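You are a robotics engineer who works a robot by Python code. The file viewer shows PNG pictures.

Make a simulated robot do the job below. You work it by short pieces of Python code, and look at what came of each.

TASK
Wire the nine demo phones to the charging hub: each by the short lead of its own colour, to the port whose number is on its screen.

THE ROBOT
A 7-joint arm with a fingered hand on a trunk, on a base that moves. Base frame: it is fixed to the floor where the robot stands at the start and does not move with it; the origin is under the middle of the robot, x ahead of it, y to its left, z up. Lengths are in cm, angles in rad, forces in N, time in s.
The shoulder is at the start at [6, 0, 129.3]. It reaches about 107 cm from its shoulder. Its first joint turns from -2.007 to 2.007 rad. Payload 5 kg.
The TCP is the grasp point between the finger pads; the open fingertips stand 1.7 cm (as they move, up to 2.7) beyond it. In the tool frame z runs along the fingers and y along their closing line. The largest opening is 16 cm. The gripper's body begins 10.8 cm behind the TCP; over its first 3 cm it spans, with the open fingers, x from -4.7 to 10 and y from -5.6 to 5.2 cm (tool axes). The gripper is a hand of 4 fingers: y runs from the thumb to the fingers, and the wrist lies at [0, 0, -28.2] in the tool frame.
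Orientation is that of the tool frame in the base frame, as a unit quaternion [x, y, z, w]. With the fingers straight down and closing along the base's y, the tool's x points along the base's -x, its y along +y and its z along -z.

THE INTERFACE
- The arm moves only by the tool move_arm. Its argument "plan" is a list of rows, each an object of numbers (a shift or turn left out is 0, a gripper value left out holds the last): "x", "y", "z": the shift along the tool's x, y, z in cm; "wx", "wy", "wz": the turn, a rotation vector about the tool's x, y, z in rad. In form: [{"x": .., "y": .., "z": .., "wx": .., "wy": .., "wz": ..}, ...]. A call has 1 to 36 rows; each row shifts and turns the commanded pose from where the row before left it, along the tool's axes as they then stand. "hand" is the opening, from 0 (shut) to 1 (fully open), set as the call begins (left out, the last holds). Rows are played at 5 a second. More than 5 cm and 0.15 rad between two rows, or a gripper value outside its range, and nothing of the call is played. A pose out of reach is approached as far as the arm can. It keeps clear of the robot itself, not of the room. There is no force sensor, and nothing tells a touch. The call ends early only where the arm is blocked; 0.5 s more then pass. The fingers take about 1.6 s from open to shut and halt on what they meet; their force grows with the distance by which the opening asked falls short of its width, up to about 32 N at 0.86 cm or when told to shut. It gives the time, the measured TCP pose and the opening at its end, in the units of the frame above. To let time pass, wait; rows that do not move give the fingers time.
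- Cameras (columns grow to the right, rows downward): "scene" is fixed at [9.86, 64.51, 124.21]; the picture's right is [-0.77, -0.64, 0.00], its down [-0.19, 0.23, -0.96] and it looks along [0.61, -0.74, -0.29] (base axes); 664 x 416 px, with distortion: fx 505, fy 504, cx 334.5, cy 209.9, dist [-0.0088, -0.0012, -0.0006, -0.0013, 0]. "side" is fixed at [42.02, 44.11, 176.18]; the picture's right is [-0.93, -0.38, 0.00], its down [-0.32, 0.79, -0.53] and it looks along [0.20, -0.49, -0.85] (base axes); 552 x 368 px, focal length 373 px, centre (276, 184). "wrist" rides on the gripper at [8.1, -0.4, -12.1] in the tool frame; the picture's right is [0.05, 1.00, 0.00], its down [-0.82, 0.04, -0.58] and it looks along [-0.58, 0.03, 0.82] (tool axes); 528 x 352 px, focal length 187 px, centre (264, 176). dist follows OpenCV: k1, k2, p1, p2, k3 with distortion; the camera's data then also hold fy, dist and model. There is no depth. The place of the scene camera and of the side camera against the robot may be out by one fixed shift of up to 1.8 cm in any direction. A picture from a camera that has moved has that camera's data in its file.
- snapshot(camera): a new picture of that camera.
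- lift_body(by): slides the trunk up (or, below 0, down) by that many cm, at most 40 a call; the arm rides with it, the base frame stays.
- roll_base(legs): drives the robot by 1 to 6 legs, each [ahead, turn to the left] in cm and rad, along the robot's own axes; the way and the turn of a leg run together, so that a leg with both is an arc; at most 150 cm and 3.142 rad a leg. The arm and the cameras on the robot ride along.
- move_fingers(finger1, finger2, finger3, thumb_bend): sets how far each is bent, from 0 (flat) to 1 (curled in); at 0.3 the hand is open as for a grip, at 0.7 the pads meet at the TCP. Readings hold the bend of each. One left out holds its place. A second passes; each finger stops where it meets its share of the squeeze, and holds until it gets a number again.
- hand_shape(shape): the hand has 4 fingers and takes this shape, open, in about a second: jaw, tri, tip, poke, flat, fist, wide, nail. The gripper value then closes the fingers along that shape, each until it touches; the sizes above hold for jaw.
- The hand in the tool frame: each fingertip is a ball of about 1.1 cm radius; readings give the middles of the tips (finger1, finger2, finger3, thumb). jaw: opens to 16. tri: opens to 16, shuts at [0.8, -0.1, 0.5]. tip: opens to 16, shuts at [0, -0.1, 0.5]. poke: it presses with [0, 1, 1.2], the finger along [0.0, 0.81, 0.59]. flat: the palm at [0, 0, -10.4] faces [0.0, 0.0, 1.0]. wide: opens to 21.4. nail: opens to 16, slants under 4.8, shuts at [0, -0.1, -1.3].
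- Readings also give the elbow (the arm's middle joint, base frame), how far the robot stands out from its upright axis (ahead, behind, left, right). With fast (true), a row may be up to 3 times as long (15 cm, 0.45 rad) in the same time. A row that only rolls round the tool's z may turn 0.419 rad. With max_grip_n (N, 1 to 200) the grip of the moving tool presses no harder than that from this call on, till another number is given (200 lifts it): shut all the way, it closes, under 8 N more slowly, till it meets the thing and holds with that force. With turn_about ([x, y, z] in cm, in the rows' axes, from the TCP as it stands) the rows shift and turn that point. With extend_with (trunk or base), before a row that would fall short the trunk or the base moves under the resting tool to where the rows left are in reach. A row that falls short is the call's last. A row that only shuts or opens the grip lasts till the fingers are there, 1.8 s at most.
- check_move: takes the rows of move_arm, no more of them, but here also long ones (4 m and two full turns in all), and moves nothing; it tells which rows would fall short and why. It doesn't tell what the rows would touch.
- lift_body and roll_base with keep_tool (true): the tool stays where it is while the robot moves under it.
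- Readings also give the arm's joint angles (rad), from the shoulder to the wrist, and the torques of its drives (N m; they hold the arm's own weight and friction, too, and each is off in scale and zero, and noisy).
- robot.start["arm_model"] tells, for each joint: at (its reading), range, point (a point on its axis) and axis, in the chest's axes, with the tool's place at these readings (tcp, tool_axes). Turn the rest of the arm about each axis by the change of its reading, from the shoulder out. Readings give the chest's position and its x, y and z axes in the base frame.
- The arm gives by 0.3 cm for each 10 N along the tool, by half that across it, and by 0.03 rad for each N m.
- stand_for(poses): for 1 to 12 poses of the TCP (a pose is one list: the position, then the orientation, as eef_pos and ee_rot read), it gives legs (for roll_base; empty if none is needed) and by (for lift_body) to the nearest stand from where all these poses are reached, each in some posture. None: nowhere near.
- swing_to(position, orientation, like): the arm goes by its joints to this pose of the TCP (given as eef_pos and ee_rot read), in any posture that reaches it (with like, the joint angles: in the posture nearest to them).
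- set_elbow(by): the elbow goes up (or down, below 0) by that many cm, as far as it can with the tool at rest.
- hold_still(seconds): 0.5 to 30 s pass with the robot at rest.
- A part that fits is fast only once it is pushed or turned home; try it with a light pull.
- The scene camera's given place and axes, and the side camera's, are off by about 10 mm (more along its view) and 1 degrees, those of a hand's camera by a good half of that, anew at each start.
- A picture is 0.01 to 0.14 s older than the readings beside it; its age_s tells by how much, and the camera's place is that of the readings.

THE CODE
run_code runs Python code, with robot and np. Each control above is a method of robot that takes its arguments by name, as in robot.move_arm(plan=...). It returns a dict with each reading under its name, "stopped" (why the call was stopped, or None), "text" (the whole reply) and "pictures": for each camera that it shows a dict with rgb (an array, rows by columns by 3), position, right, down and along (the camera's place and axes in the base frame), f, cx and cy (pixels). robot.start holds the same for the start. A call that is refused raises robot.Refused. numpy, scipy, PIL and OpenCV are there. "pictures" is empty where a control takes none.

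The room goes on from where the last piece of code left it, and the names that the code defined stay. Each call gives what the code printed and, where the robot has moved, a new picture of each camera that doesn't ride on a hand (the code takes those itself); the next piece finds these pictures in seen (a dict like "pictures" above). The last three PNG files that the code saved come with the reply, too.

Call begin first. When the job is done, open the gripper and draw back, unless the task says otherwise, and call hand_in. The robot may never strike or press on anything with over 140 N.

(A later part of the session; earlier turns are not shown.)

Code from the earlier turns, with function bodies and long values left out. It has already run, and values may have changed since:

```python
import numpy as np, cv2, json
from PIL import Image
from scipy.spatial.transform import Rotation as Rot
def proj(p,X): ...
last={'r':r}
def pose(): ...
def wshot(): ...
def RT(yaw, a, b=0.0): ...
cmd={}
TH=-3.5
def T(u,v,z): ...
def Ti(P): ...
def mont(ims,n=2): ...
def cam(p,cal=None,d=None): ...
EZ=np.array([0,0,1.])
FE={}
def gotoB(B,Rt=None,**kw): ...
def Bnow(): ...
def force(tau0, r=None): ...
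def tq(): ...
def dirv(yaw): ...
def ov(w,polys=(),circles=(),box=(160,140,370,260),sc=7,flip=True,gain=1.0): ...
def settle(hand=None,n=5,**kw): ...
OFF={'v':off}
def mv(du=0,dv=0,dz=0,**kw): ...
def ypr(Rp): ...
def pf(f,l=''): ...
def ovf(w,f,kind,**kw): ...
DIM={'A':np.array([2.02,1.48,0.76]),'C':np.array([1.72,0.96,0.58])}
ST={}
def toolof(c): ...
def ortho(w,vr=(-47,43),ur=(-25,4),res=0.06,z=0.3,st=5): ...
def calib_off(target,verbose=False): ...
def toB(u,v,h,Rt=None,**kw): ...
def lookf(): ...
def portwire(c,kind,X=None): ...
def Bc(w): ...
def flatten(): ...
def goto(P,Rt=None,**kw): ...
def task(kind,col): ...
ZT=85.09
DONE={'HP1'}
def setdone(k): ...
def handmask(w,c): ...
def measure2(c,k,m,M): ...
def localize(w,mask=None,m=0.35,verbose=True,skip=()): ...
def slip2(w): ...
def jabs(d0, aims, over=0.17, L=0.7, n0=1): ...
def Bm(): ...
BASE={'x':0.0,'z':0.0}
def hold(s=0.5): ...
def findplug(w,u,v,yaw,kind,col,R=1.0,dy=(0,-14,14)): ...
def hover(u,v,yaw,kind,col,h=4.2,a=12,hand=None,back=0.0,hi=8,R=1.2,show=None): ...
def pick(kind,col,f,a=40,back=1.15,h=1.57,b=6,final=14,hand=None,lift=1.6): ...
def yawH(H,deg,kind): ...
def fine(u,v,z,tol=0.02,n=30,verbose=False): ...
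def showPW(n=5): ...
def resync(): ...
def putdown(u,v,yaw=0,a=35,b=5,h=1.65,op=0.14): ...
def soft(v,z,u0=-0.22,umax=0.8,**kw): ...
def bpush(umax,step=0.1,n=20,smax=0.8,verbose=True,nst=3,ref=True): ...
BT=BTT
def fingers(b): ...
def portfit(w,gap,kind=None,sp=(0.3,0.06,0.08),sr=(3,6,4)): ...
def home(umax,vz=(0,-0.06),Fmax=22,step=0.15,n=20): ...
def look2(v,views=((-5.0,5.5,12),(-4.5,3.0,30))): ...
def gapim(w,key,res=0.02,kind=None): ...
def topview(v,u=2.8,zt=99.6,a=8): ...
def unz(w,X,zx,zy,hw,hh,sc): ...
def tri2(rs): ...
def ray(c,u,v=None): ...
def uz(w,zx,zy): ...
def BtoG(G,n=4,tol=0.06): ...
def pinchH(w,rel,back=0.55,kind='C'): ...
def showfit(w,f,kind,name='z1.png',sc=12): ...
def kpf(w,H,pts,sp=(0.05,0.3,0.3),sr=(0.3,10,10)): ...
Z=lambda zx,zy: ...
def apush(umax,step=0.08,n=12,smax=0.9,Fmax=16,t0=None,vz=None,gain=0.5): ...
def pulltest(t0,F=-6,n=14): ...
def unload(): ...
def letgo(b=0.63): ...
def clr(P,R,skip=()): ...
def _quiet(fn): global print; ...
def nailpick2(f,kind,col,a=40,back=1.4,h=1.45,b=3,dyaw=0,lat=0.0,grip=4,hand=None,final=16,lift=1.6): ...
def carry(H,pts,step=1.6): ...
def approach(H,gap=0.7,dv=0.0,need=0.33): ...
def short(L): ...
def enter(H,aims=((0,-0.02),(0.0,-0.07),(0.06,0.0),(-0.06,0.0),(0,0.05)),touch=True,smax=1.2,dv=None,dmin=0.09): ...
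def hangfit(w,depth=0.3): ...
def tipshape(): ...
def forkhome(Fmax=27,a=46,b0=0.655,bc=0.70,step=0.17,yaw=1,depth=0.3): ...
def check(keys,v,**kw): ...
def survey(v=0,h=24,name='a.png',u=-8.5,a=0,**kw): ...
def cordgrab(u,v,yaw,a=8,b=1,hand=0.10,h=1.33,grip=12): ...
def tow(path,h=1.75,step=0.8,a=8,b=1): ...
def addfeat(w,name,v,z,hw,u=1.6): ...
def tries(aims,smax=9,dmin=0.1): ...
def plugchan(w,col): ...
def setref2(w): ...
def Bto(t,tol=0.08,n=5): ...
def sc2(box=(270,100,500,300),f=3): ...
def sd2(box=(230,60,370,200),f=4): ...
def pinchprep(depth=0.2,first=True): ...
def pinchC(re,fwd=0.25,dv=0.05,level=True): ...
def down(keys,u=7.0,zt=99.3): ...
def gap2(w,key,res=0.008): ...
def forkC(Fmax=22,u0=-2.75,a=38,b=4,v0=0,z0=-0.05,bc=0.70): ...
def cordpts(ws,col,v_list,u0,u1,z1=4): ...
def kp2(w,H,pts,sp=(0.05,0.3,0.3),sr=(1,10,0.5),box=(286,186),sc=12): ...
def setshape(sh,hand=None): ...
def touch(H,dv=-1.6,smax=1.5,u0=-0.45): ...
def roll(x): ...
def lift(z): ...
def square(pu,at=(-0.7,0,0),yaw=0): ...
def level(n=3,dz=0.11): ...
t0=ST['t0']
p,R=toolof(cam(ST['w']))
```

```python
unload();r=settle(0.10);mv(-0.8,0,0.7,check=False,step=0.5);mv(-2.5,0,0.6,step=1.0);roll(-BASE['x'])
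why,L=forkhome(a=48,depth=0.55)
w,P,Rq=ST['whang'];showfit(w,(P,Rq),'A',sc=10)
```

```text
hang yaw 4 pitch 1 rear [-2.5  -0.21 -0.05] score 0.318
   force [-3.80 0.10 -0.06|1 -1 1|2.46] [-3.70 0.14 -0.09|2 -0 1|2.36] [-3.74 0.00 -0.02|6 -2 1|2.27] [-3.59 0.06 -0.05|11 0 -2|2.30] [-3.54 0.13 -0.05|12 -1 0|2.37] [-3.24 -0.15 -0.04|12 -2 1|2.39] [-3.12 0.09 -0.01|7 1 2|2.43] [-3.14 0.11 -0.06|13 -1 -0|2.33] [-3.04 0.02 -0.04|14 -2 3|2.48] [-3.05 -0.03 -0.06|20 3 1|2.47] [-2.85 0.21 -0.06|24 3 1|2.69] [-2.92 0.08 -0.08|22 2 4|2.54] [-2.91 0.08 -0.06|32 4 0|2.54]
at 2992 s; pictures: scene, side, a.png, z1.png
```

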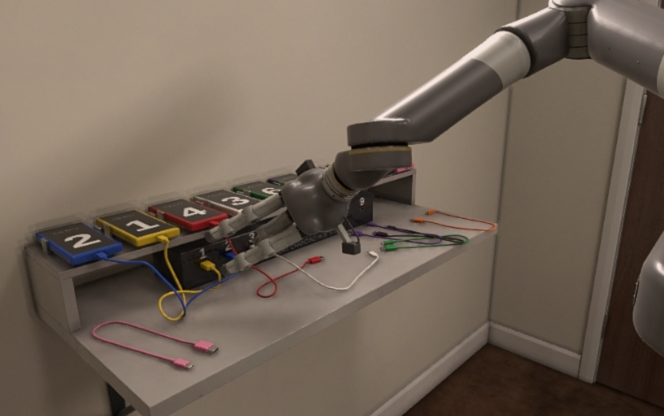

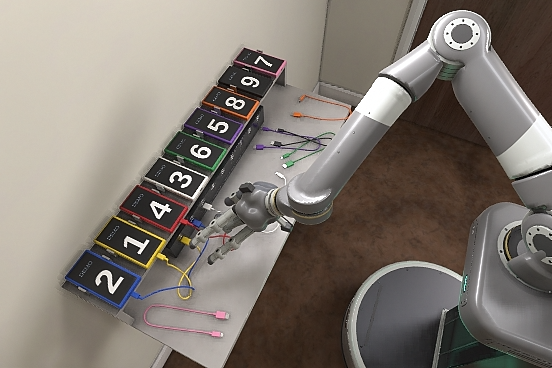

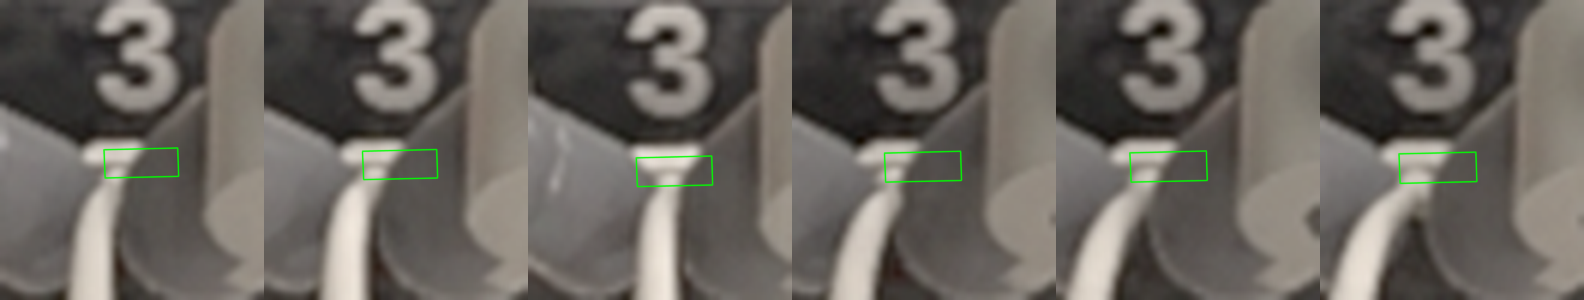

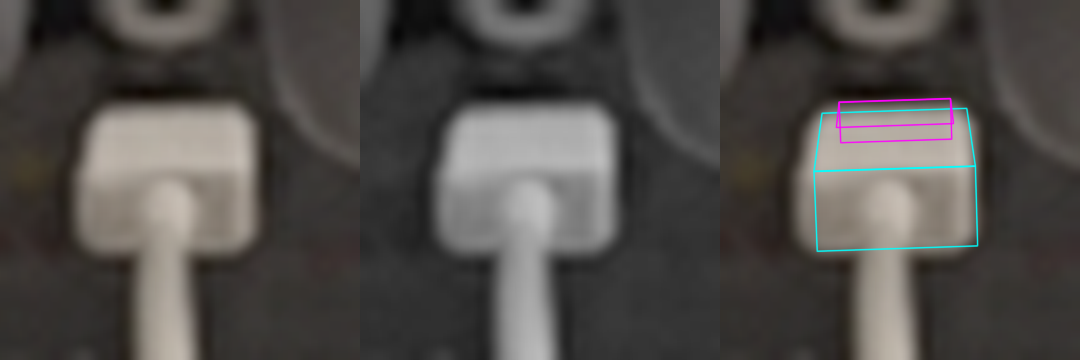

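```python
setdone('HP3');mv(-3,0,2,step=1);w=check(['HP1','HP2','HP3'],11,u=-0.5);print(w.get('ob'))
goto(T(-7,3,101),RT(TH,8));toB(-9,0,11,RT(TH,8,0),pad=1);w=wshot();localize(w,skip=DONE,verbose=False);Image.fromarray(ortho(w,vr=(-22,18),ur=(-22,2),res=0.035,st=2)).save('a.png')
```

```text
['H2', 'H3', 'H4', 'H5', 'H6', 'Dpurple']
at 3000 s; pictures: scene, side, z1.png, a.png
```

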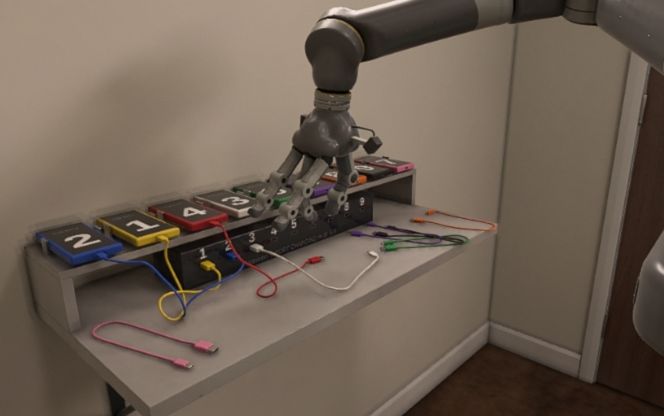

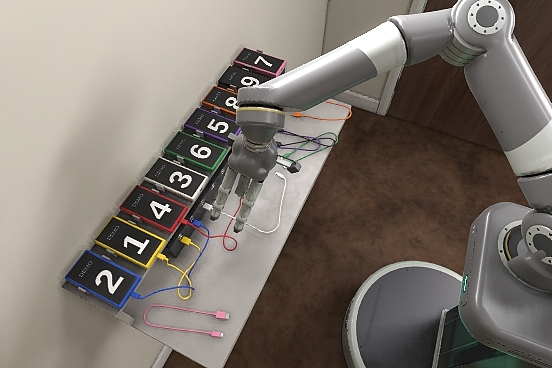

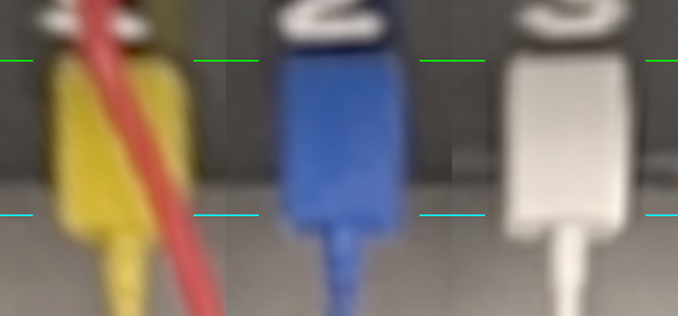

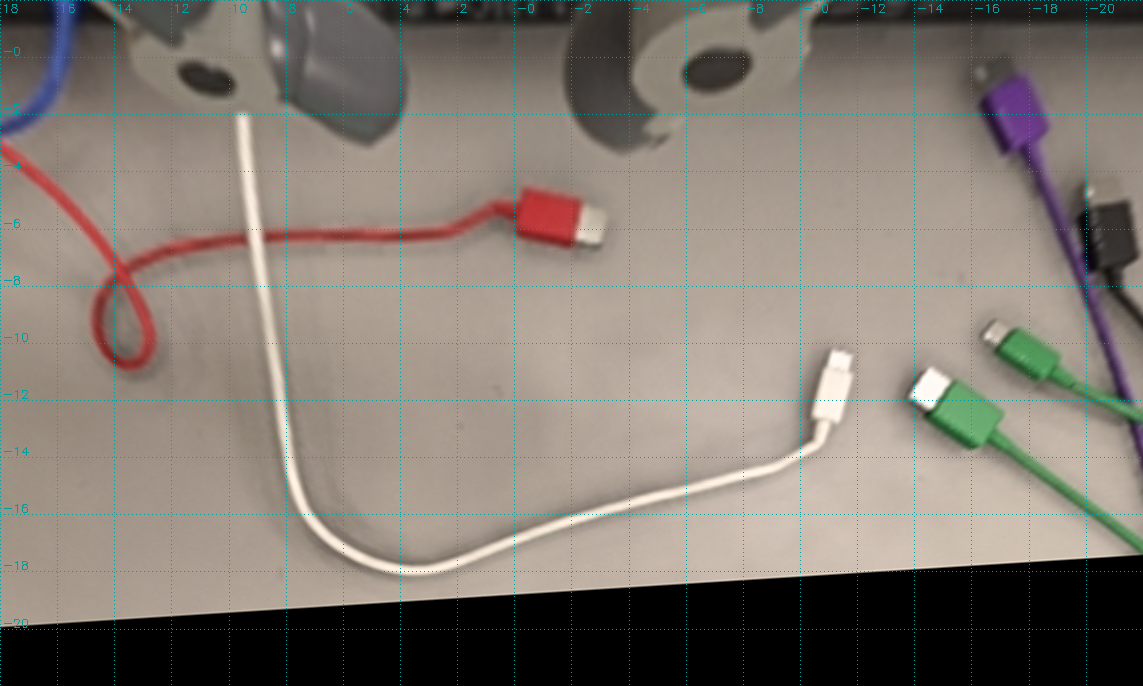

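```python
toB(-13,0,12,RT(TH+20,12,4));setshape('nail',0.0);settle(0.0,max_grip_n=5);flatten();task('A','red')
Rk=RT(TH+42,18,8)
toB(-3.9,1.2,8,Rk);toB(-3.9,1.2,3,step=1.2,pad=1);calib_off(None,True);t0=tq();toB(-3.9,1.2,1.45,step=0.4,pad=1);print(force(t0).round(1));o=[wshot()]
for u,v in ((-6,0.2),(-8,-0.8),(-10,-1.5)):
    toB(u,v,1.48,step=0.5);o.append(wshot());print(force(t0).round(1))
Image.fromarray(mont([ov(x,box=(184,130,344,260),sc=2,gain=1.3) for x in o],4)).save('z1.png')
mv(0.5,0.3,3,step=0.8);mv(0,0,4);toB(-9,0,11,RT(TH,8,3),pad=1);w=wshot();localize(w,skip=DONE,verbose=False)
Image.fromarray(ortho(w,vr=(-18,18),ur=(-20,2),res=0.035,st=2)).save('a.png')
```

```text
idle [2.94, 12.2, -1.16] [-2.97, 12.02, -0.98]
off [ 0.11 -0.09  0.01] 6
[ 0.5  0.3 -0.2]
[ 2.5  1.1 -3.2]
[ 3.1  2.4 -5.4]
[ 1.5  1.1 -5.8]
at 3036 s; pictures: scene, side, z1.png, a.png
```

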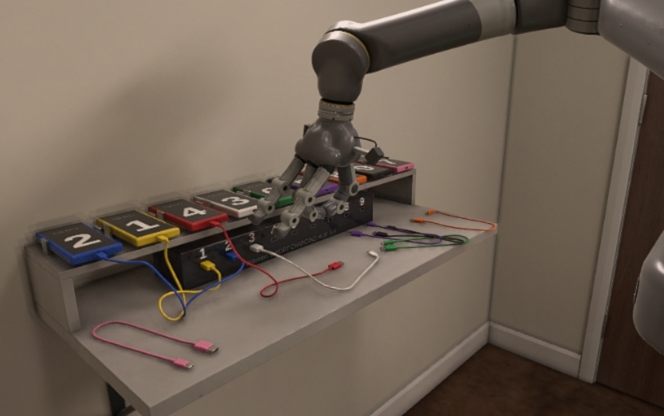

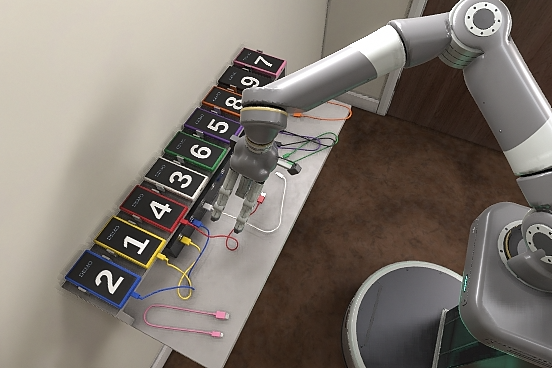

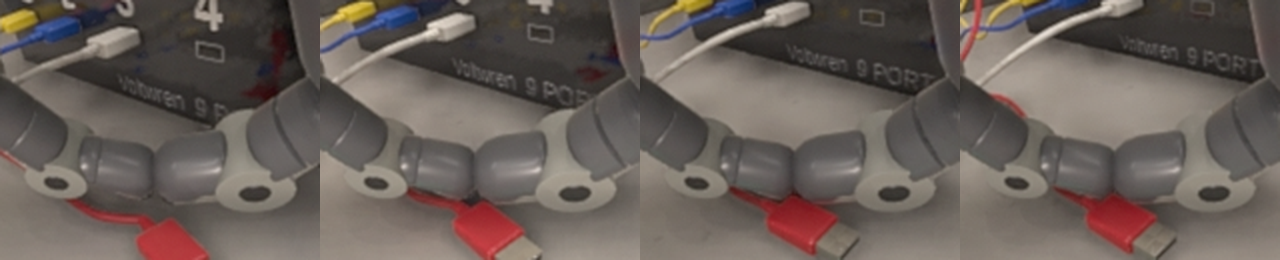

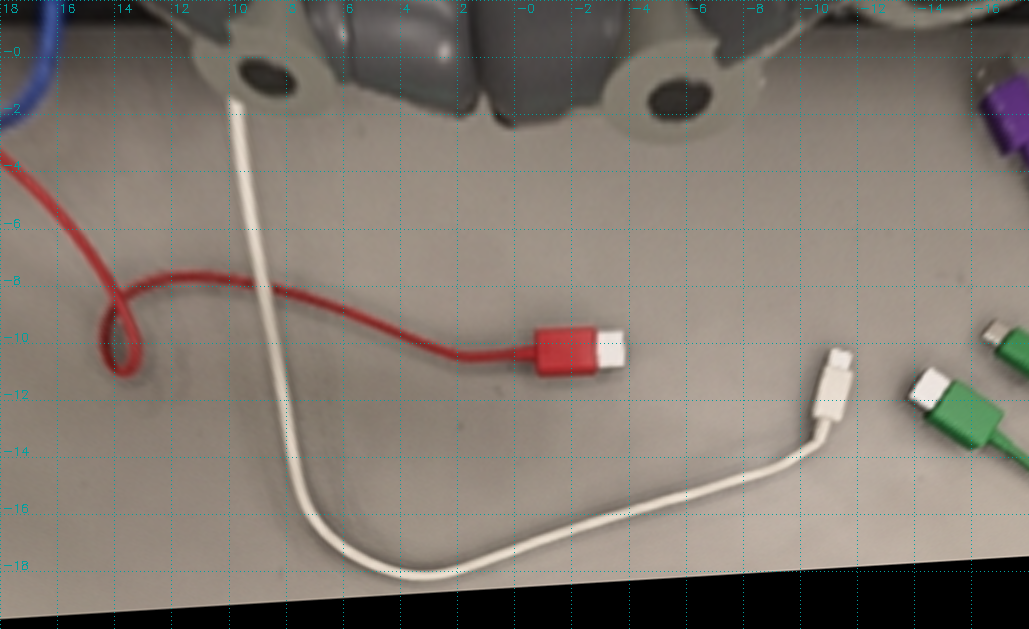

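```python
Rk=RT(TH+20,15,7)
toB(-8,-0.3,8,Rk);toB(-8,-0.3,3,step=1.2,pad=1);calib_off(None);t0=tq();toB(-8,-0.3,1.48,step=0.4,pad=1);o=[wshot()]
for u,v in ((-10.5,-0.6),(-12.9,-0.9)):
    toB(u,v,1.52,step=0.5);o.append(wshot());print(force(t0).round(1))
mv(0.4,0.1,3,step=0.8);mv(0,0,4);toB(-11,0,9,RT(TH,8,3),pad=1);w=wshot();localize(w,skip=DONE,verbose=False)
Image.fromarray(ortho(w,vr=(-18,18),ur=(-20,2),res=0.035,st=2)).save('a.png')
```

```text
[-1.6  0.7 -0.6]
[-0.9  0.6 -1.7]
at 3046 s; pictures: scene, side, a.png
```

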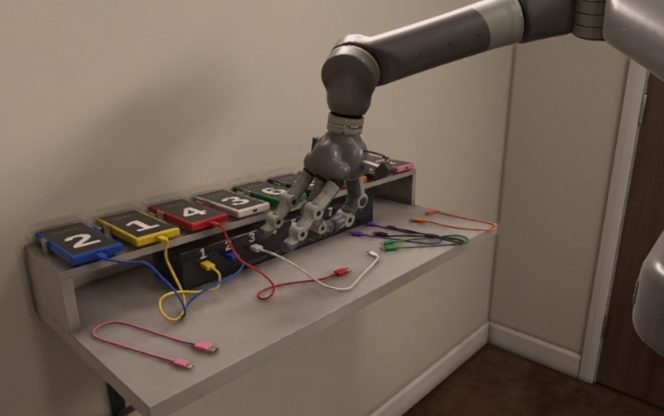

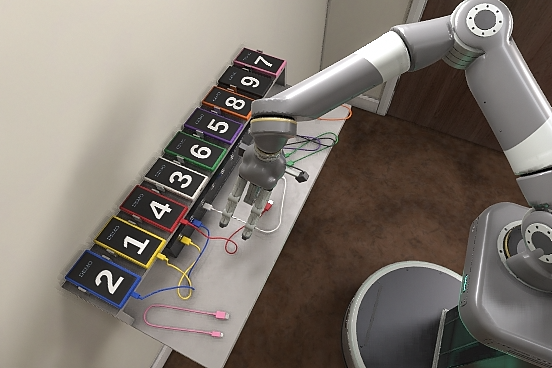

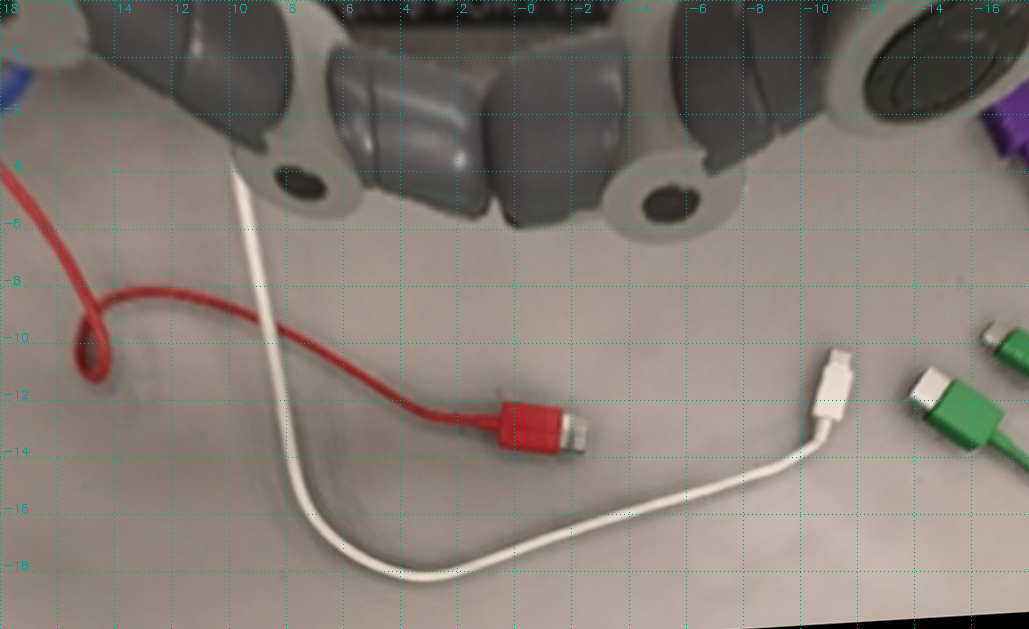

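```python
settle(0.11,max_grip_n=32);flatten();toB(-13.2,-0.5,10,RT(TH-88,12,4))
toB(-13.1,-0.5,4.2,RT(TH-88,12,4),pad=1);hold();w=calib_off(None,True);f=findplug(w,-13,-0.5,-97,'A','red');pf(f);Image.fromarray(ovf(w,f,'A',gain=1.4,sc=8)).save('z2.png')
H=nailpick2(f,'A','red',a=40,back=1.4,h=1.45,b=6,dyaw=-88-ypr(f[1])[0],hand=0.11,final=16)
```

```text
idle [3.03, 12.67, -1.62] [-3.04, 12.44, -1.38]
off [-0.09  0.18  0.01] 0
 [-13.09  -0.38  85.47] [-98.63  -0.    -0.  ] rms 0.16 n 60 dx [-0.   -0.   -0.   -0.    0.   -0.26]
  err [-0.19  0.01 -0.46] k 0 Fz 0 n 51 0.76
  err [-0.03  0.03 -0.11] k 0 Fz -0 n 44 0.72
  err [-0.03  0.03 -0.11] k 0 Fz 0 n 44 0.71
  err [ 0.08 -0.03 -0.01] k 0 Fz 0 n 43 0.62
  idle [2.96, 10.91, -0.17] [-3.04, 12.82, -1.76]
  gap 0.07 [ 0.    0.59 -1.21] [ 0.1  -1.08 -1.34]
Traceback (most recent call last):
  File "code359", line 4, in <module>
    H=nailpick2(f,'A','red',a=40,back=1.4,h=1.45,b=6,dyaw=-88-ypr(f[1])[0],hand=0.11,final=16)
  File "code239", line 24, in nailpick2
    if abs(gap-DIM[kind][1])>0.35: raise RuntimeError('odd gap %.2f'%gap)
                                   ^^^^^^^^^^^^^^^^^^^^^^^^^^^^^^^^^^^^^^
RuntimeError: odd gap 0.07
at 3074 s; pictures: scene, side, z2.png, a.png
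```

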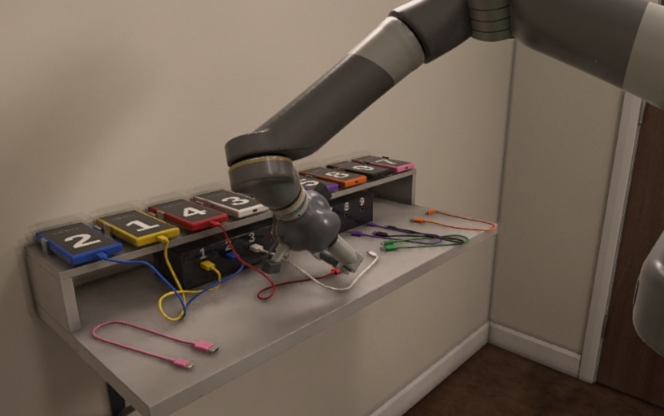

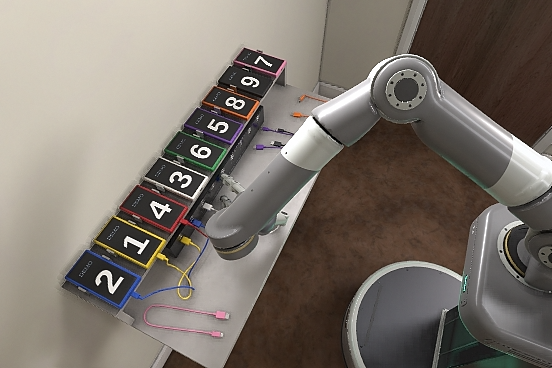

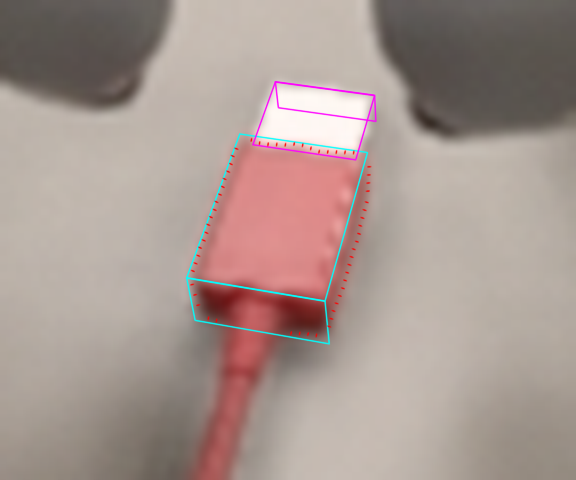

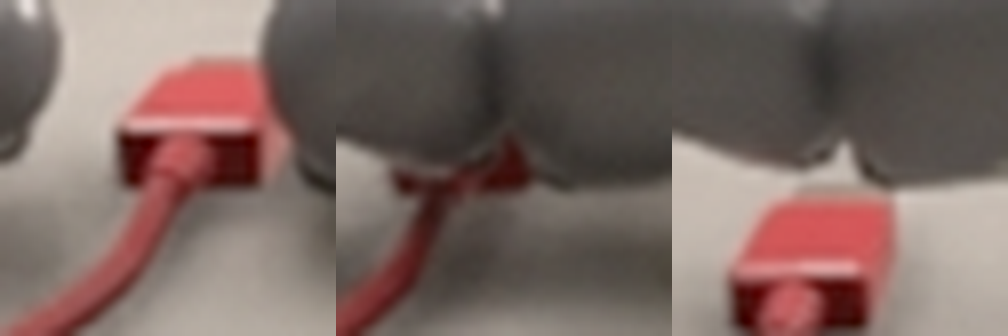

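```python
settle(0.11,max_grip_n=32);flatten();hold();wa=wshot();mv(0,0,3,step=1,pad=1);hold();wb_=wshot()
for w in (wa,wb_):
    g=findplug(w,-13.2,-1.0,-97,'A','red',R=1.5);pf(g)
Image.fromarray(np.hstack([ovf(w,g,'A',gain=1.4,sc=8) for w in (wa,wb_)])).save('z2.png');print(Ti(Bnow()),Ti(Bc(wb_)))
```

```text
idle [2.96, 12.25, -1.43] [-3.07, 12.42, -1.36]
 [-12.28  -0.9   85.47] [-95.18  -0.    -0.  ] rms 0.27 n 46 dx [ 0.   -0.   -0.   -0.    0.   -0.21]
 [-12.27  -0.61  85.47] [-94.25  -0.    -0.  ] rms 0.26 n 49 dx [ 0.    0.   -0.   -0.    0.    0.07]
[-12.77   1.12  91.1 ] [-12.92   1.08  91.16]
at 3079 s; pictures: scene, side, z2.png
```

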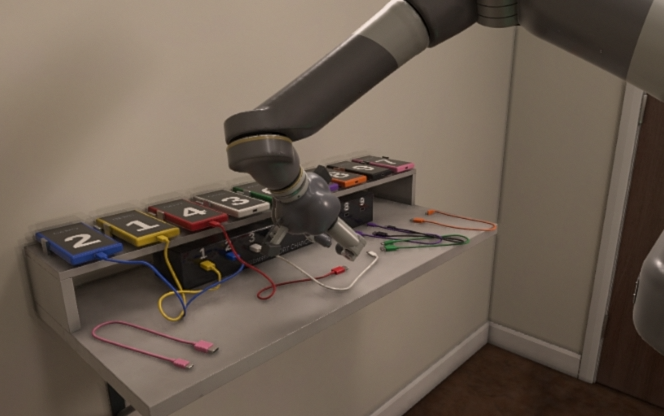

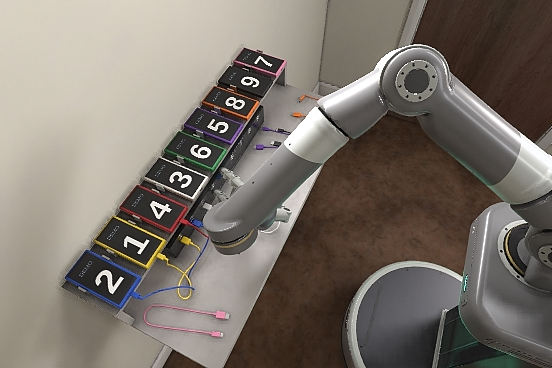

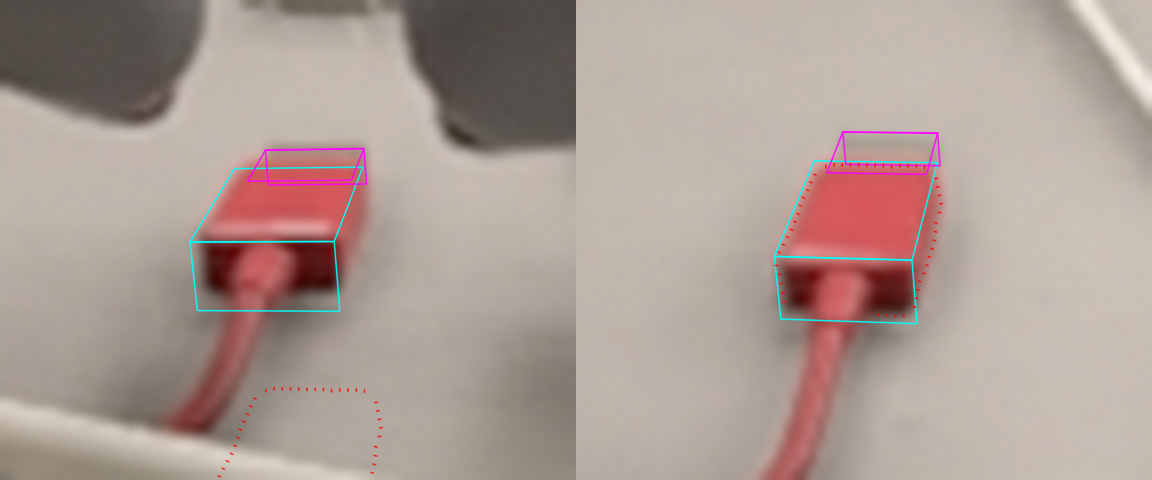

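```python
def npose(P,yaw,tyaw,a=40,b=6,back=1.4,h=1.45):
    Rg=RT(TH+tyaw,a,b);G=T(P[0],P[1],ZT+h)-back*dirv(yaw);calib_off(None);gotoB(G+0.8*EZ-OFF['v'],Rg,step=0.7,pad=1);calib_off(None);t0=tq();gotoB(G+0.15*EZ-OFF['v'],Rg,step=0.4,pad=1)
    for i in range(7):
        F=force(t0)
        if F[2]<-2.5: break
        mv(0,0,-0.09,check=False)
    hold();w=wshot();localize(w,verbose=False,skip=DONE);print('  h %.2f'%(Ti(Bc(w))[2]-ZT),F.round(1));return w
w=npose((-12.45,-0.8),-95,-82)
Image.fromarray(ov(w,box=(246,140,288,182),sc=8,gain=1.4)).save('a.png')
```

```text
h 1.74 [ 1.3  0.1 -3.9]
at 3083 s; pictures: scene, side, a.png
```

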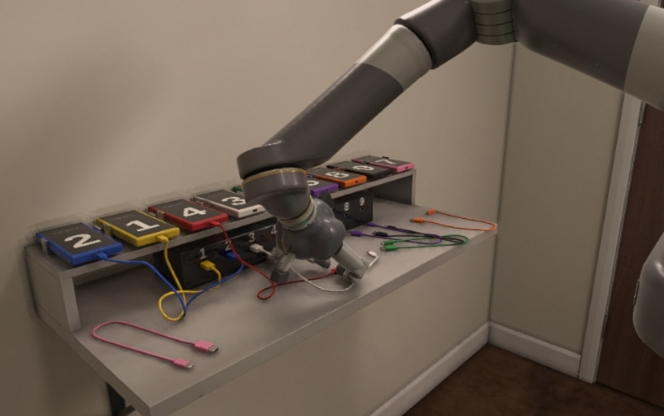

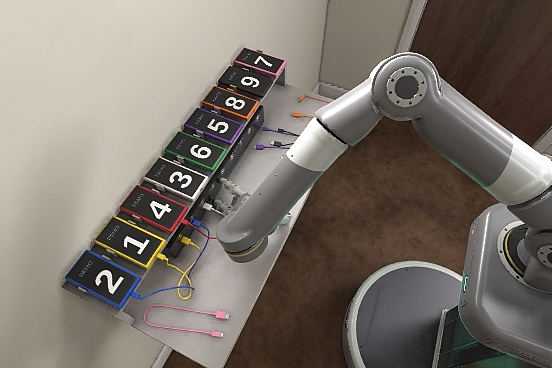

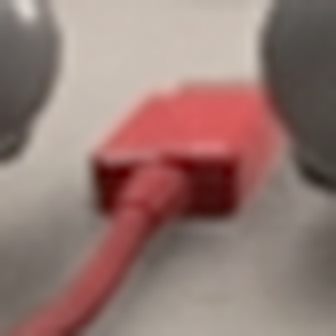

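```python
def nclose(kind,a=40,grip=4,final=16,lift_=1.6,back=1.2):
    w0=wshot();localize(w0,verbose=False,skip=DONE);r=settle(0.0,max_grip_n=grip,n=8);w1=wshot();t=np.array(r['fingertips']);gap=t[1][1]-t[3][1]-1.6;ws=[w0,w1];print('  gap %.2f'%gap)
    if abs(gap-DIM[kind][1])<0.4:
        mv(dz=lift_,step=0.7,pad=1,check=False);settle(0.0,max_grip_n=8);settle(0.0,max_grip_n=final);flatten();ws.append(wshot());t=np.array(last['r']['fingertips']);print('  gap %.2f'%(t[1][1]-t[3][1]-1.6))
    Image.fromarray(mont([ov(x,box=(246,140,288,182),sc=8,gain=1.4) for x in ws],len(ws))).save('a.png')
    Rh=RT(0,a).inv();Ph=BT+Rh.apply([back,0,-(1.45-DIM[kind][2]/2+0.08)]);Ph[1]=(t[1][1]-0.65+t[3][1]+0.85)/2
    return Ph,Rh*Rot.from_euler('x',-1,degrees=True)
mv(-0.15,0.05,0,check=False);H=nclose('A');print(H[0])
```

```text
gap 0.24
[-0.18 -0.25  0.35]
at 3087 s; pictures: scene, side, a.png
```

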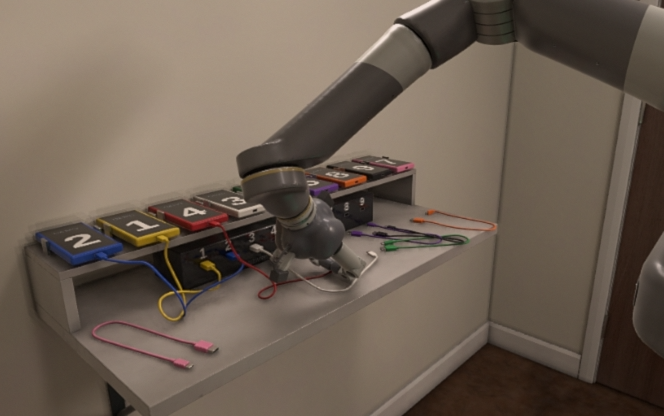

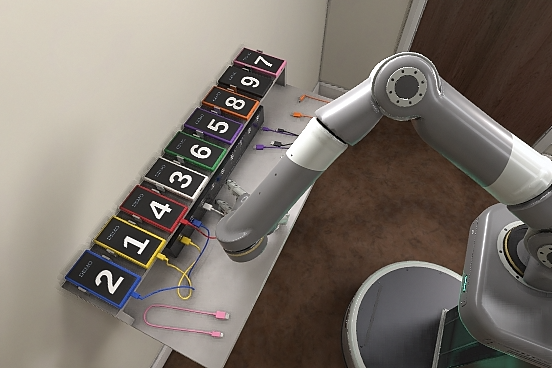

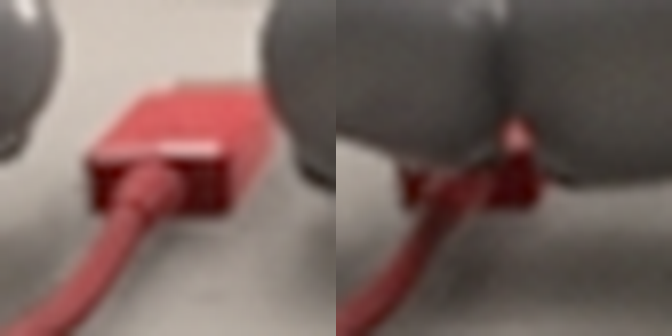

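```python
settle(0.11,max_grip_n=32);flatten();w=wshot()
Image.fromarray(ov(w,box=(100,90,440,330),sc=4,gain=1.4)).save('a.png');Image.fromarray(sc2((240,225,390,315),8)).save('z1.png')
```

```text
idle [2.95, 12.55, -1.57] [-3.01, 12.38, -1.35]
at 3092 s; pictures: scene, side, a.png, z1.png
```

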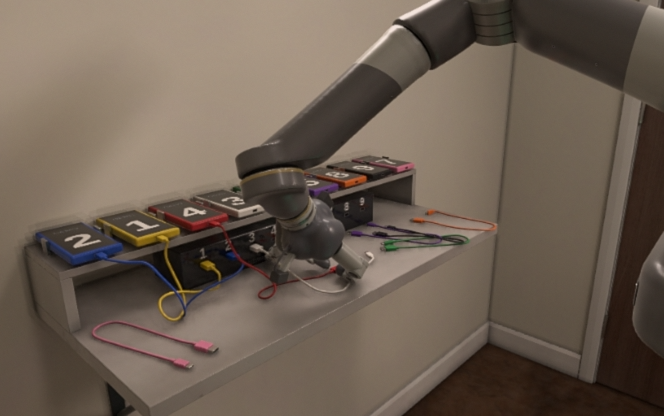

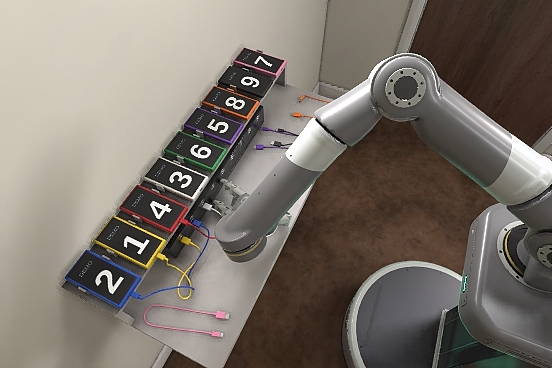

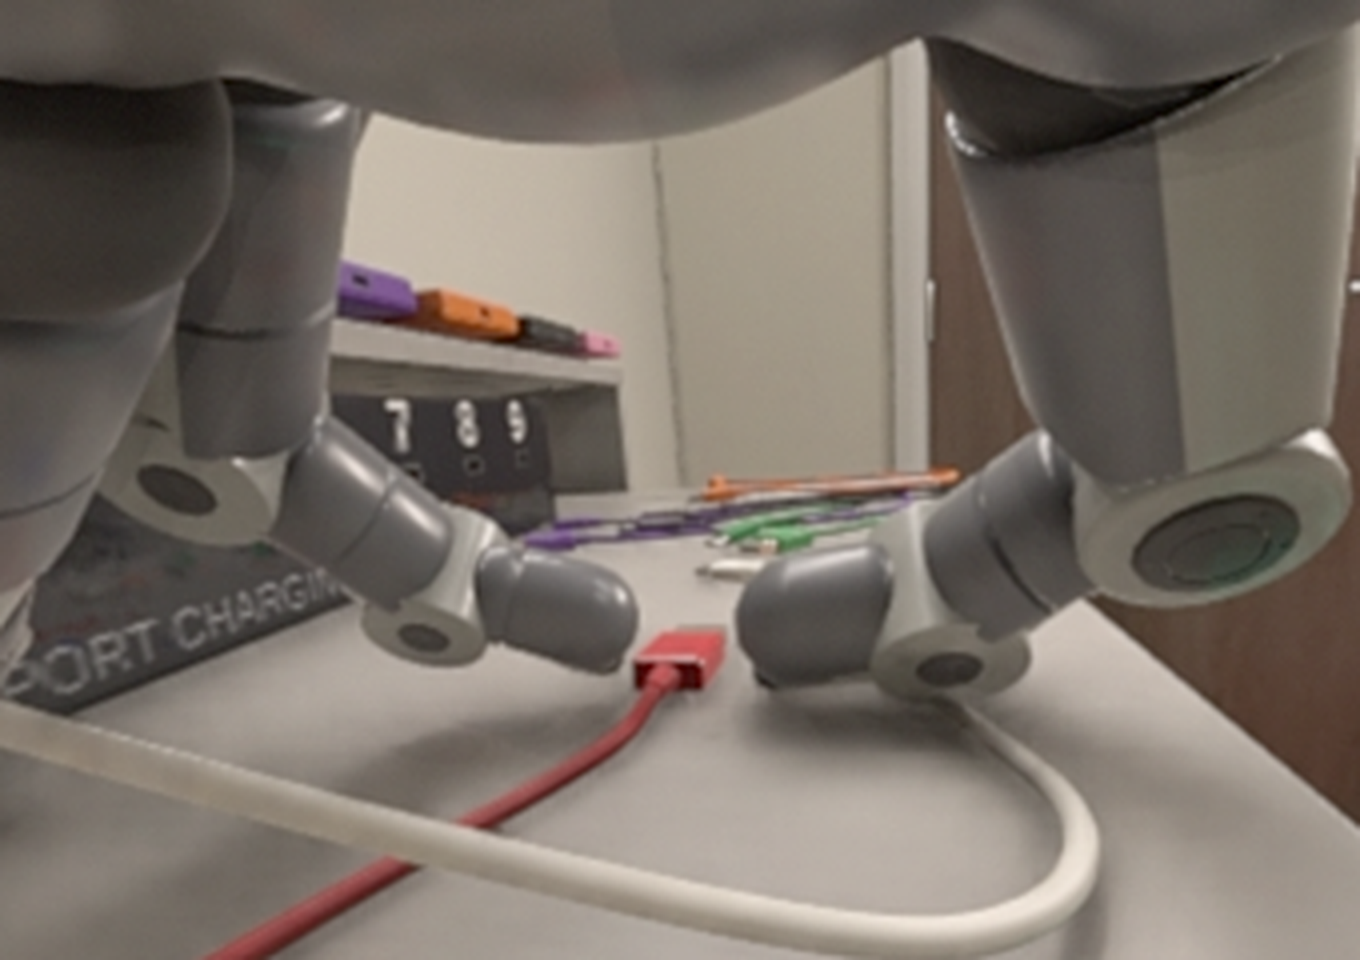

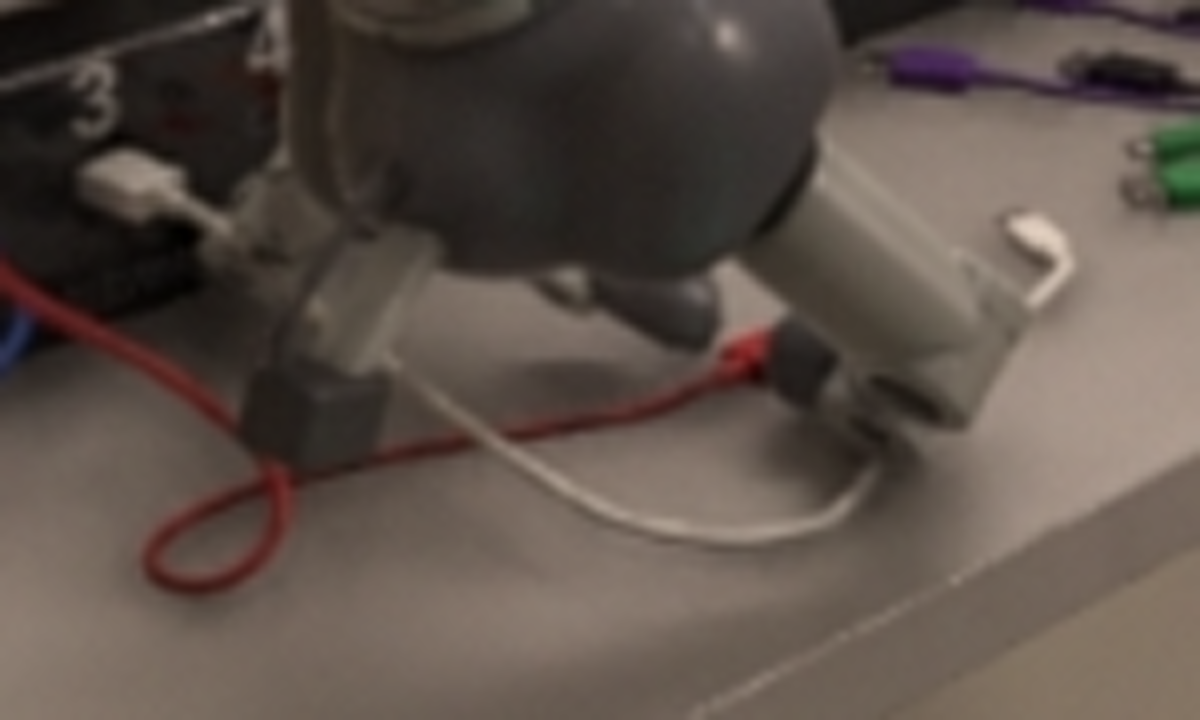

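```python
mv(0,0,4,step=0.8,check=False);toB(-12.8,-0.8,7,RT(TH-90,10,4));toB(-12.8,-0.8,3.2,RT(TH-90,10,4),pad=1);hold();w=calib_off(None);g=findplug(w,-12.4,-1.0,-97,'A','red',R=1.2);pf(g);u_,v_,_=Ti(g[0])
ws=cordgrab(min(u_,-12.45),v_-0.2,-90,a=10,b=4,hand=0.115,h=1.42,grip=12)
Image.fromarray(mont([ov(x,box=(234,130,294,200),sc=5,gain=1.3) for x in ws],3)).save('a.png')
```

```text
[-11.83  -0.98  85.47] [-93.67   0.     0.  ] rms 0.21 n 62 dx [ 0.    0.    0.    0.   -0.   -0.06]
STOPPED: stopped in row 9: the arm was blocked; the commanded pose is now the measured one
Traceback (most recent call last):
  File "code130", line 5, in goto
    r=_goto1(P,Rt,**kw);p,R=pose()
  File "code81", line 22, in goto
    return _goto0(P,Rt,**kw)
  File "code237", line 27, in g
    try: return fn(*a,**k)
                ~~^^^^^^^^
  File "code20", line 28, in goto
    if r.get('stopped'): raise RuntimeError('stopped: '+str(r['stopped']))
                         ^^^^^^^^^^^^^^^^^^^^^^^^^^^^^^^^^^^^^^^^^^^^^^^^^
RuntimeError: stopped: stopped in row 9: the arm was blocked; the commanded pose is now the measured one
at 3102 s; pictures: scene, side
```

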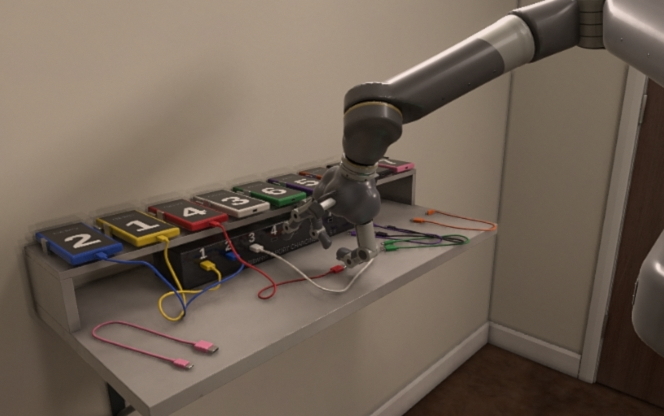

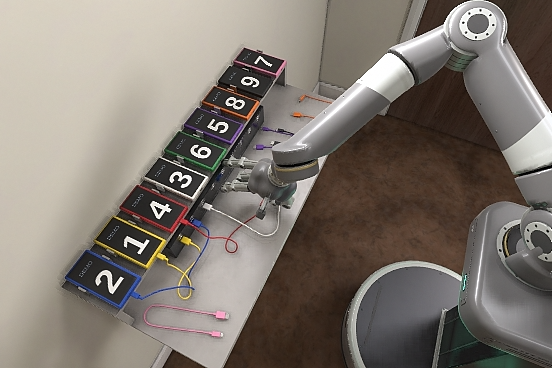

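```python
r=last['r'];print(r['text'][:420]);cmd['P'],cmd['R']=pose();OFF['v']=np.zeros(3);p,R=pose()
print([ (Ti(p+R.apply(t))-[0,0,ZT]).round(2) for t in r['fingertips']])
mv(-1.5,0,0.5,check=False,step=0.4);r=hold();print(r['fingertips'],Ti(Bnow())-[0,0,ZT])
Image.fromarray(sd2((190,130,310,230),8)).save('z1.png')
```

```text
clock: 3102.3
eef_pos: [66.15, -0.92, 88.11]
ee_rot: [0.702, 0.687, 0.079, 0.167]
gripper_width: 1.84
shape: nail
bend: [0.28, 0.71, 0.07, 0.56]
fingertips: [[3.02, 9.26, 0.59], [0.0, 1.91, -1.07], [-3.04, 11.89, -1.0], [-0.03, -2.26, -1.43]]
joint angles: [0.85, 1.173, 1.246, 1.936, -2.046, 1.269, 0.808]
joint torques: [1.72, -23.32, 11.89, -5.09, -2.66, -3.27, -0.43]
elbow: [32.45, -24.92, 129.71]
joints allow a tu
[array([-1.24,  1.94,  5.29]), array([-8.66, -1.31,  4.67]), array([ 0.78, -3.76,  8.4 ]), array([-12.69,  -1.55,   3.58])]
[[3.05, 12.26, -1.45], [0.0, 1.91, -1.07], [-3.01, 12.53, -1.47], [-0.03, -2.26, -1.43]] [-11.73  -1.46   4.57]
at 3104 s; pictures: scene, side, z1.png
```

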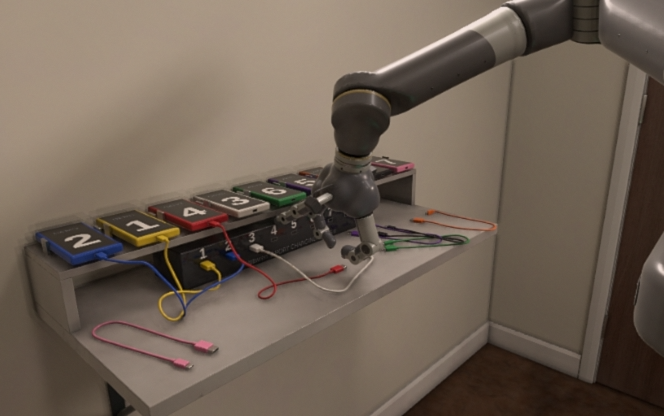

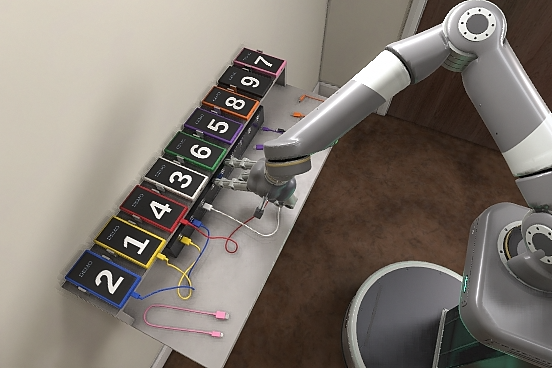

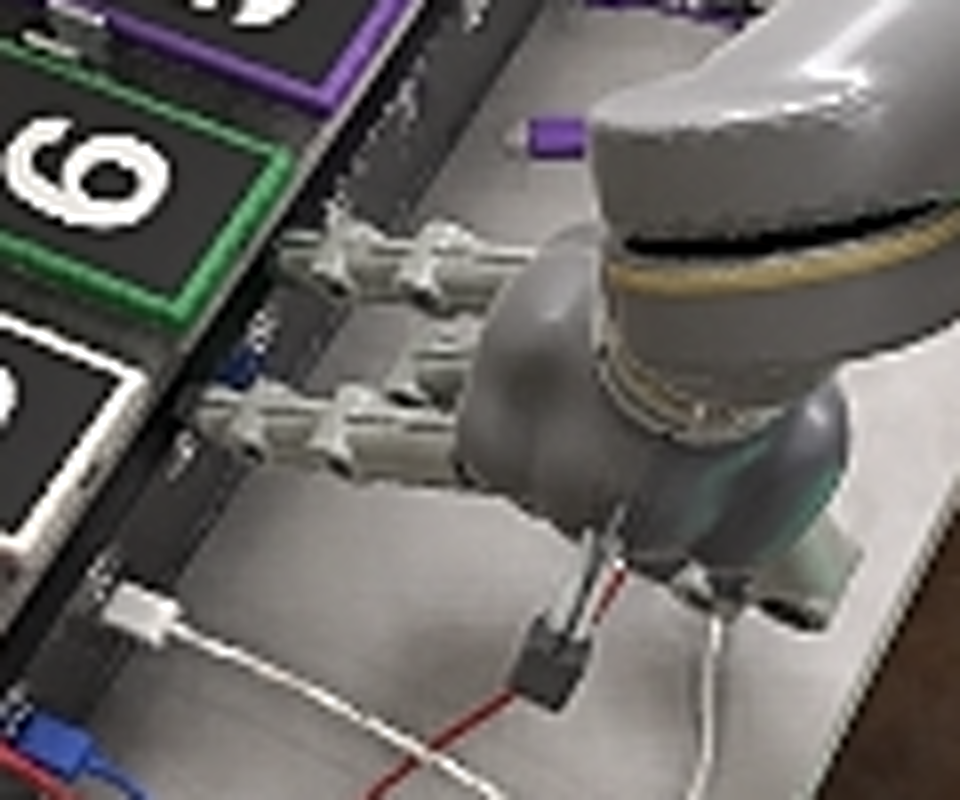

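```python
mv(-3.5,0,0.3,check=False,step=0.6);toB(-16,-1,9,RT(TH-85,10,4));toB(-13,0,9,RT(TH,25,3));hold();w=wshot();localize(w,skip=DONE)
c=cam(w);M=np.stack([handmask(w,c)*255]*3,-1).astype(np.uint8)
for k in w['ob']:
    o=measure2(c,k,0.15,M)
    if o: print(k,(o[0]-proj(c,FE[k]['X'])).round(2),end='; ')
Image.fromarray(ortho(w,vr=(-18,18),ur=(-20,2),res=0.035,st=2)).save('a.png')
```

```text
loc ['H3', 'H4', 'HP4', 'Pwhite', 'H5', 'HP5*0.9', 'Pgreen', 'H6*0.5', 'Porange'] rms 0.10 d [-0.07 -0.01  0.04] [ 0.06  0.01 -0.  ]
H3 [0.05 0.02]; H4 [-0.04  0.16]; HP4 [-0.24  0.  ]; Pwhite [ 0.03 -0.02]; H5 [ 0.04 -0.07]; HP5 [-0.15  0.06]; Pgreen [ 0.09 -0.13]; H6 [ 0.18 -0.06]; Porange [-0.01  0.04];
at 3110 s; pictures: scene, side, a.png
```

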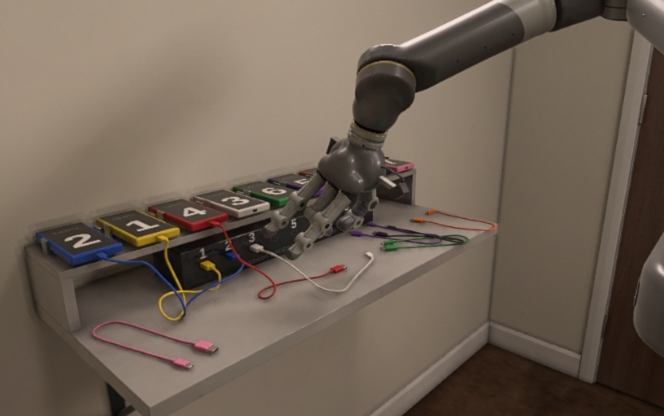

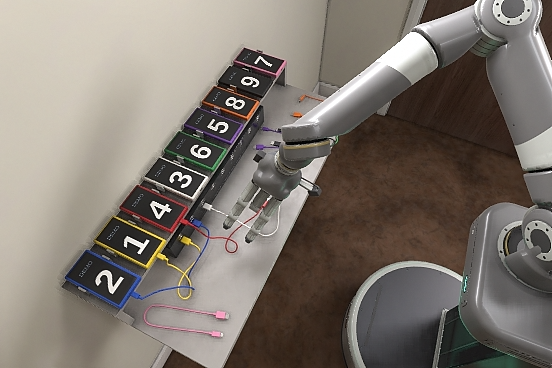

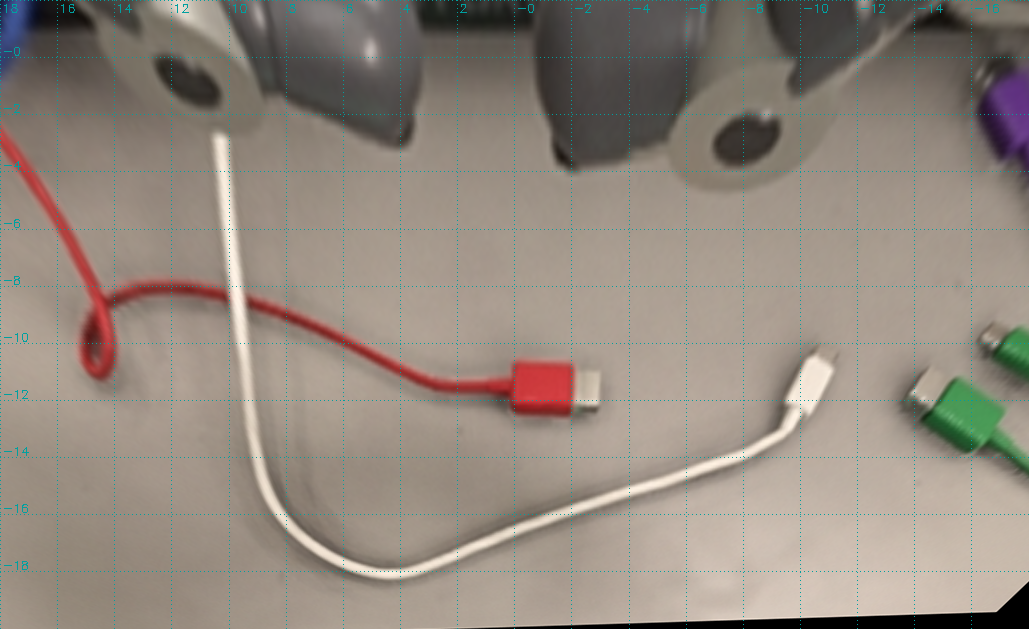

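```python
settle(0.0,max_grip_n=5);flatten();Rk=RT(TH+15,15,7)
toB(-9.3,-0.3,8,Rk);toB(-9.3,-0.3,3,step=1.2,pad=1);calib_off(None);t0=tq();toB(-9.3,-0.3,1.5,step=0.4,pad=1)
for u,v in ((-12,-0.8),(-14.8,-1.3)):
    toB(u,v,1.55,step=0.5);print(force(t0).round(1))
mv(0.3,0.1,3,step=0.8);mv(0,0,4);toB(-13,0,7,RT(TH,12,3),pad=1);hold(2);w=wshot();localize(w,skip=DONE,verbose=False)
Image.fromarray(ortho(w,vr=(-18,18),ur=(-21,2),res=0.035,st=2)).save('a.png')
```

```text
idle [2.98, 12.43, -1.39] [-2.91, 12.42, -1.43]
[ 1.7  1.9 -3. ]
[ 1.1  2.3 -5.1]
at 3131 s; pictures: scene, side, a.png
```

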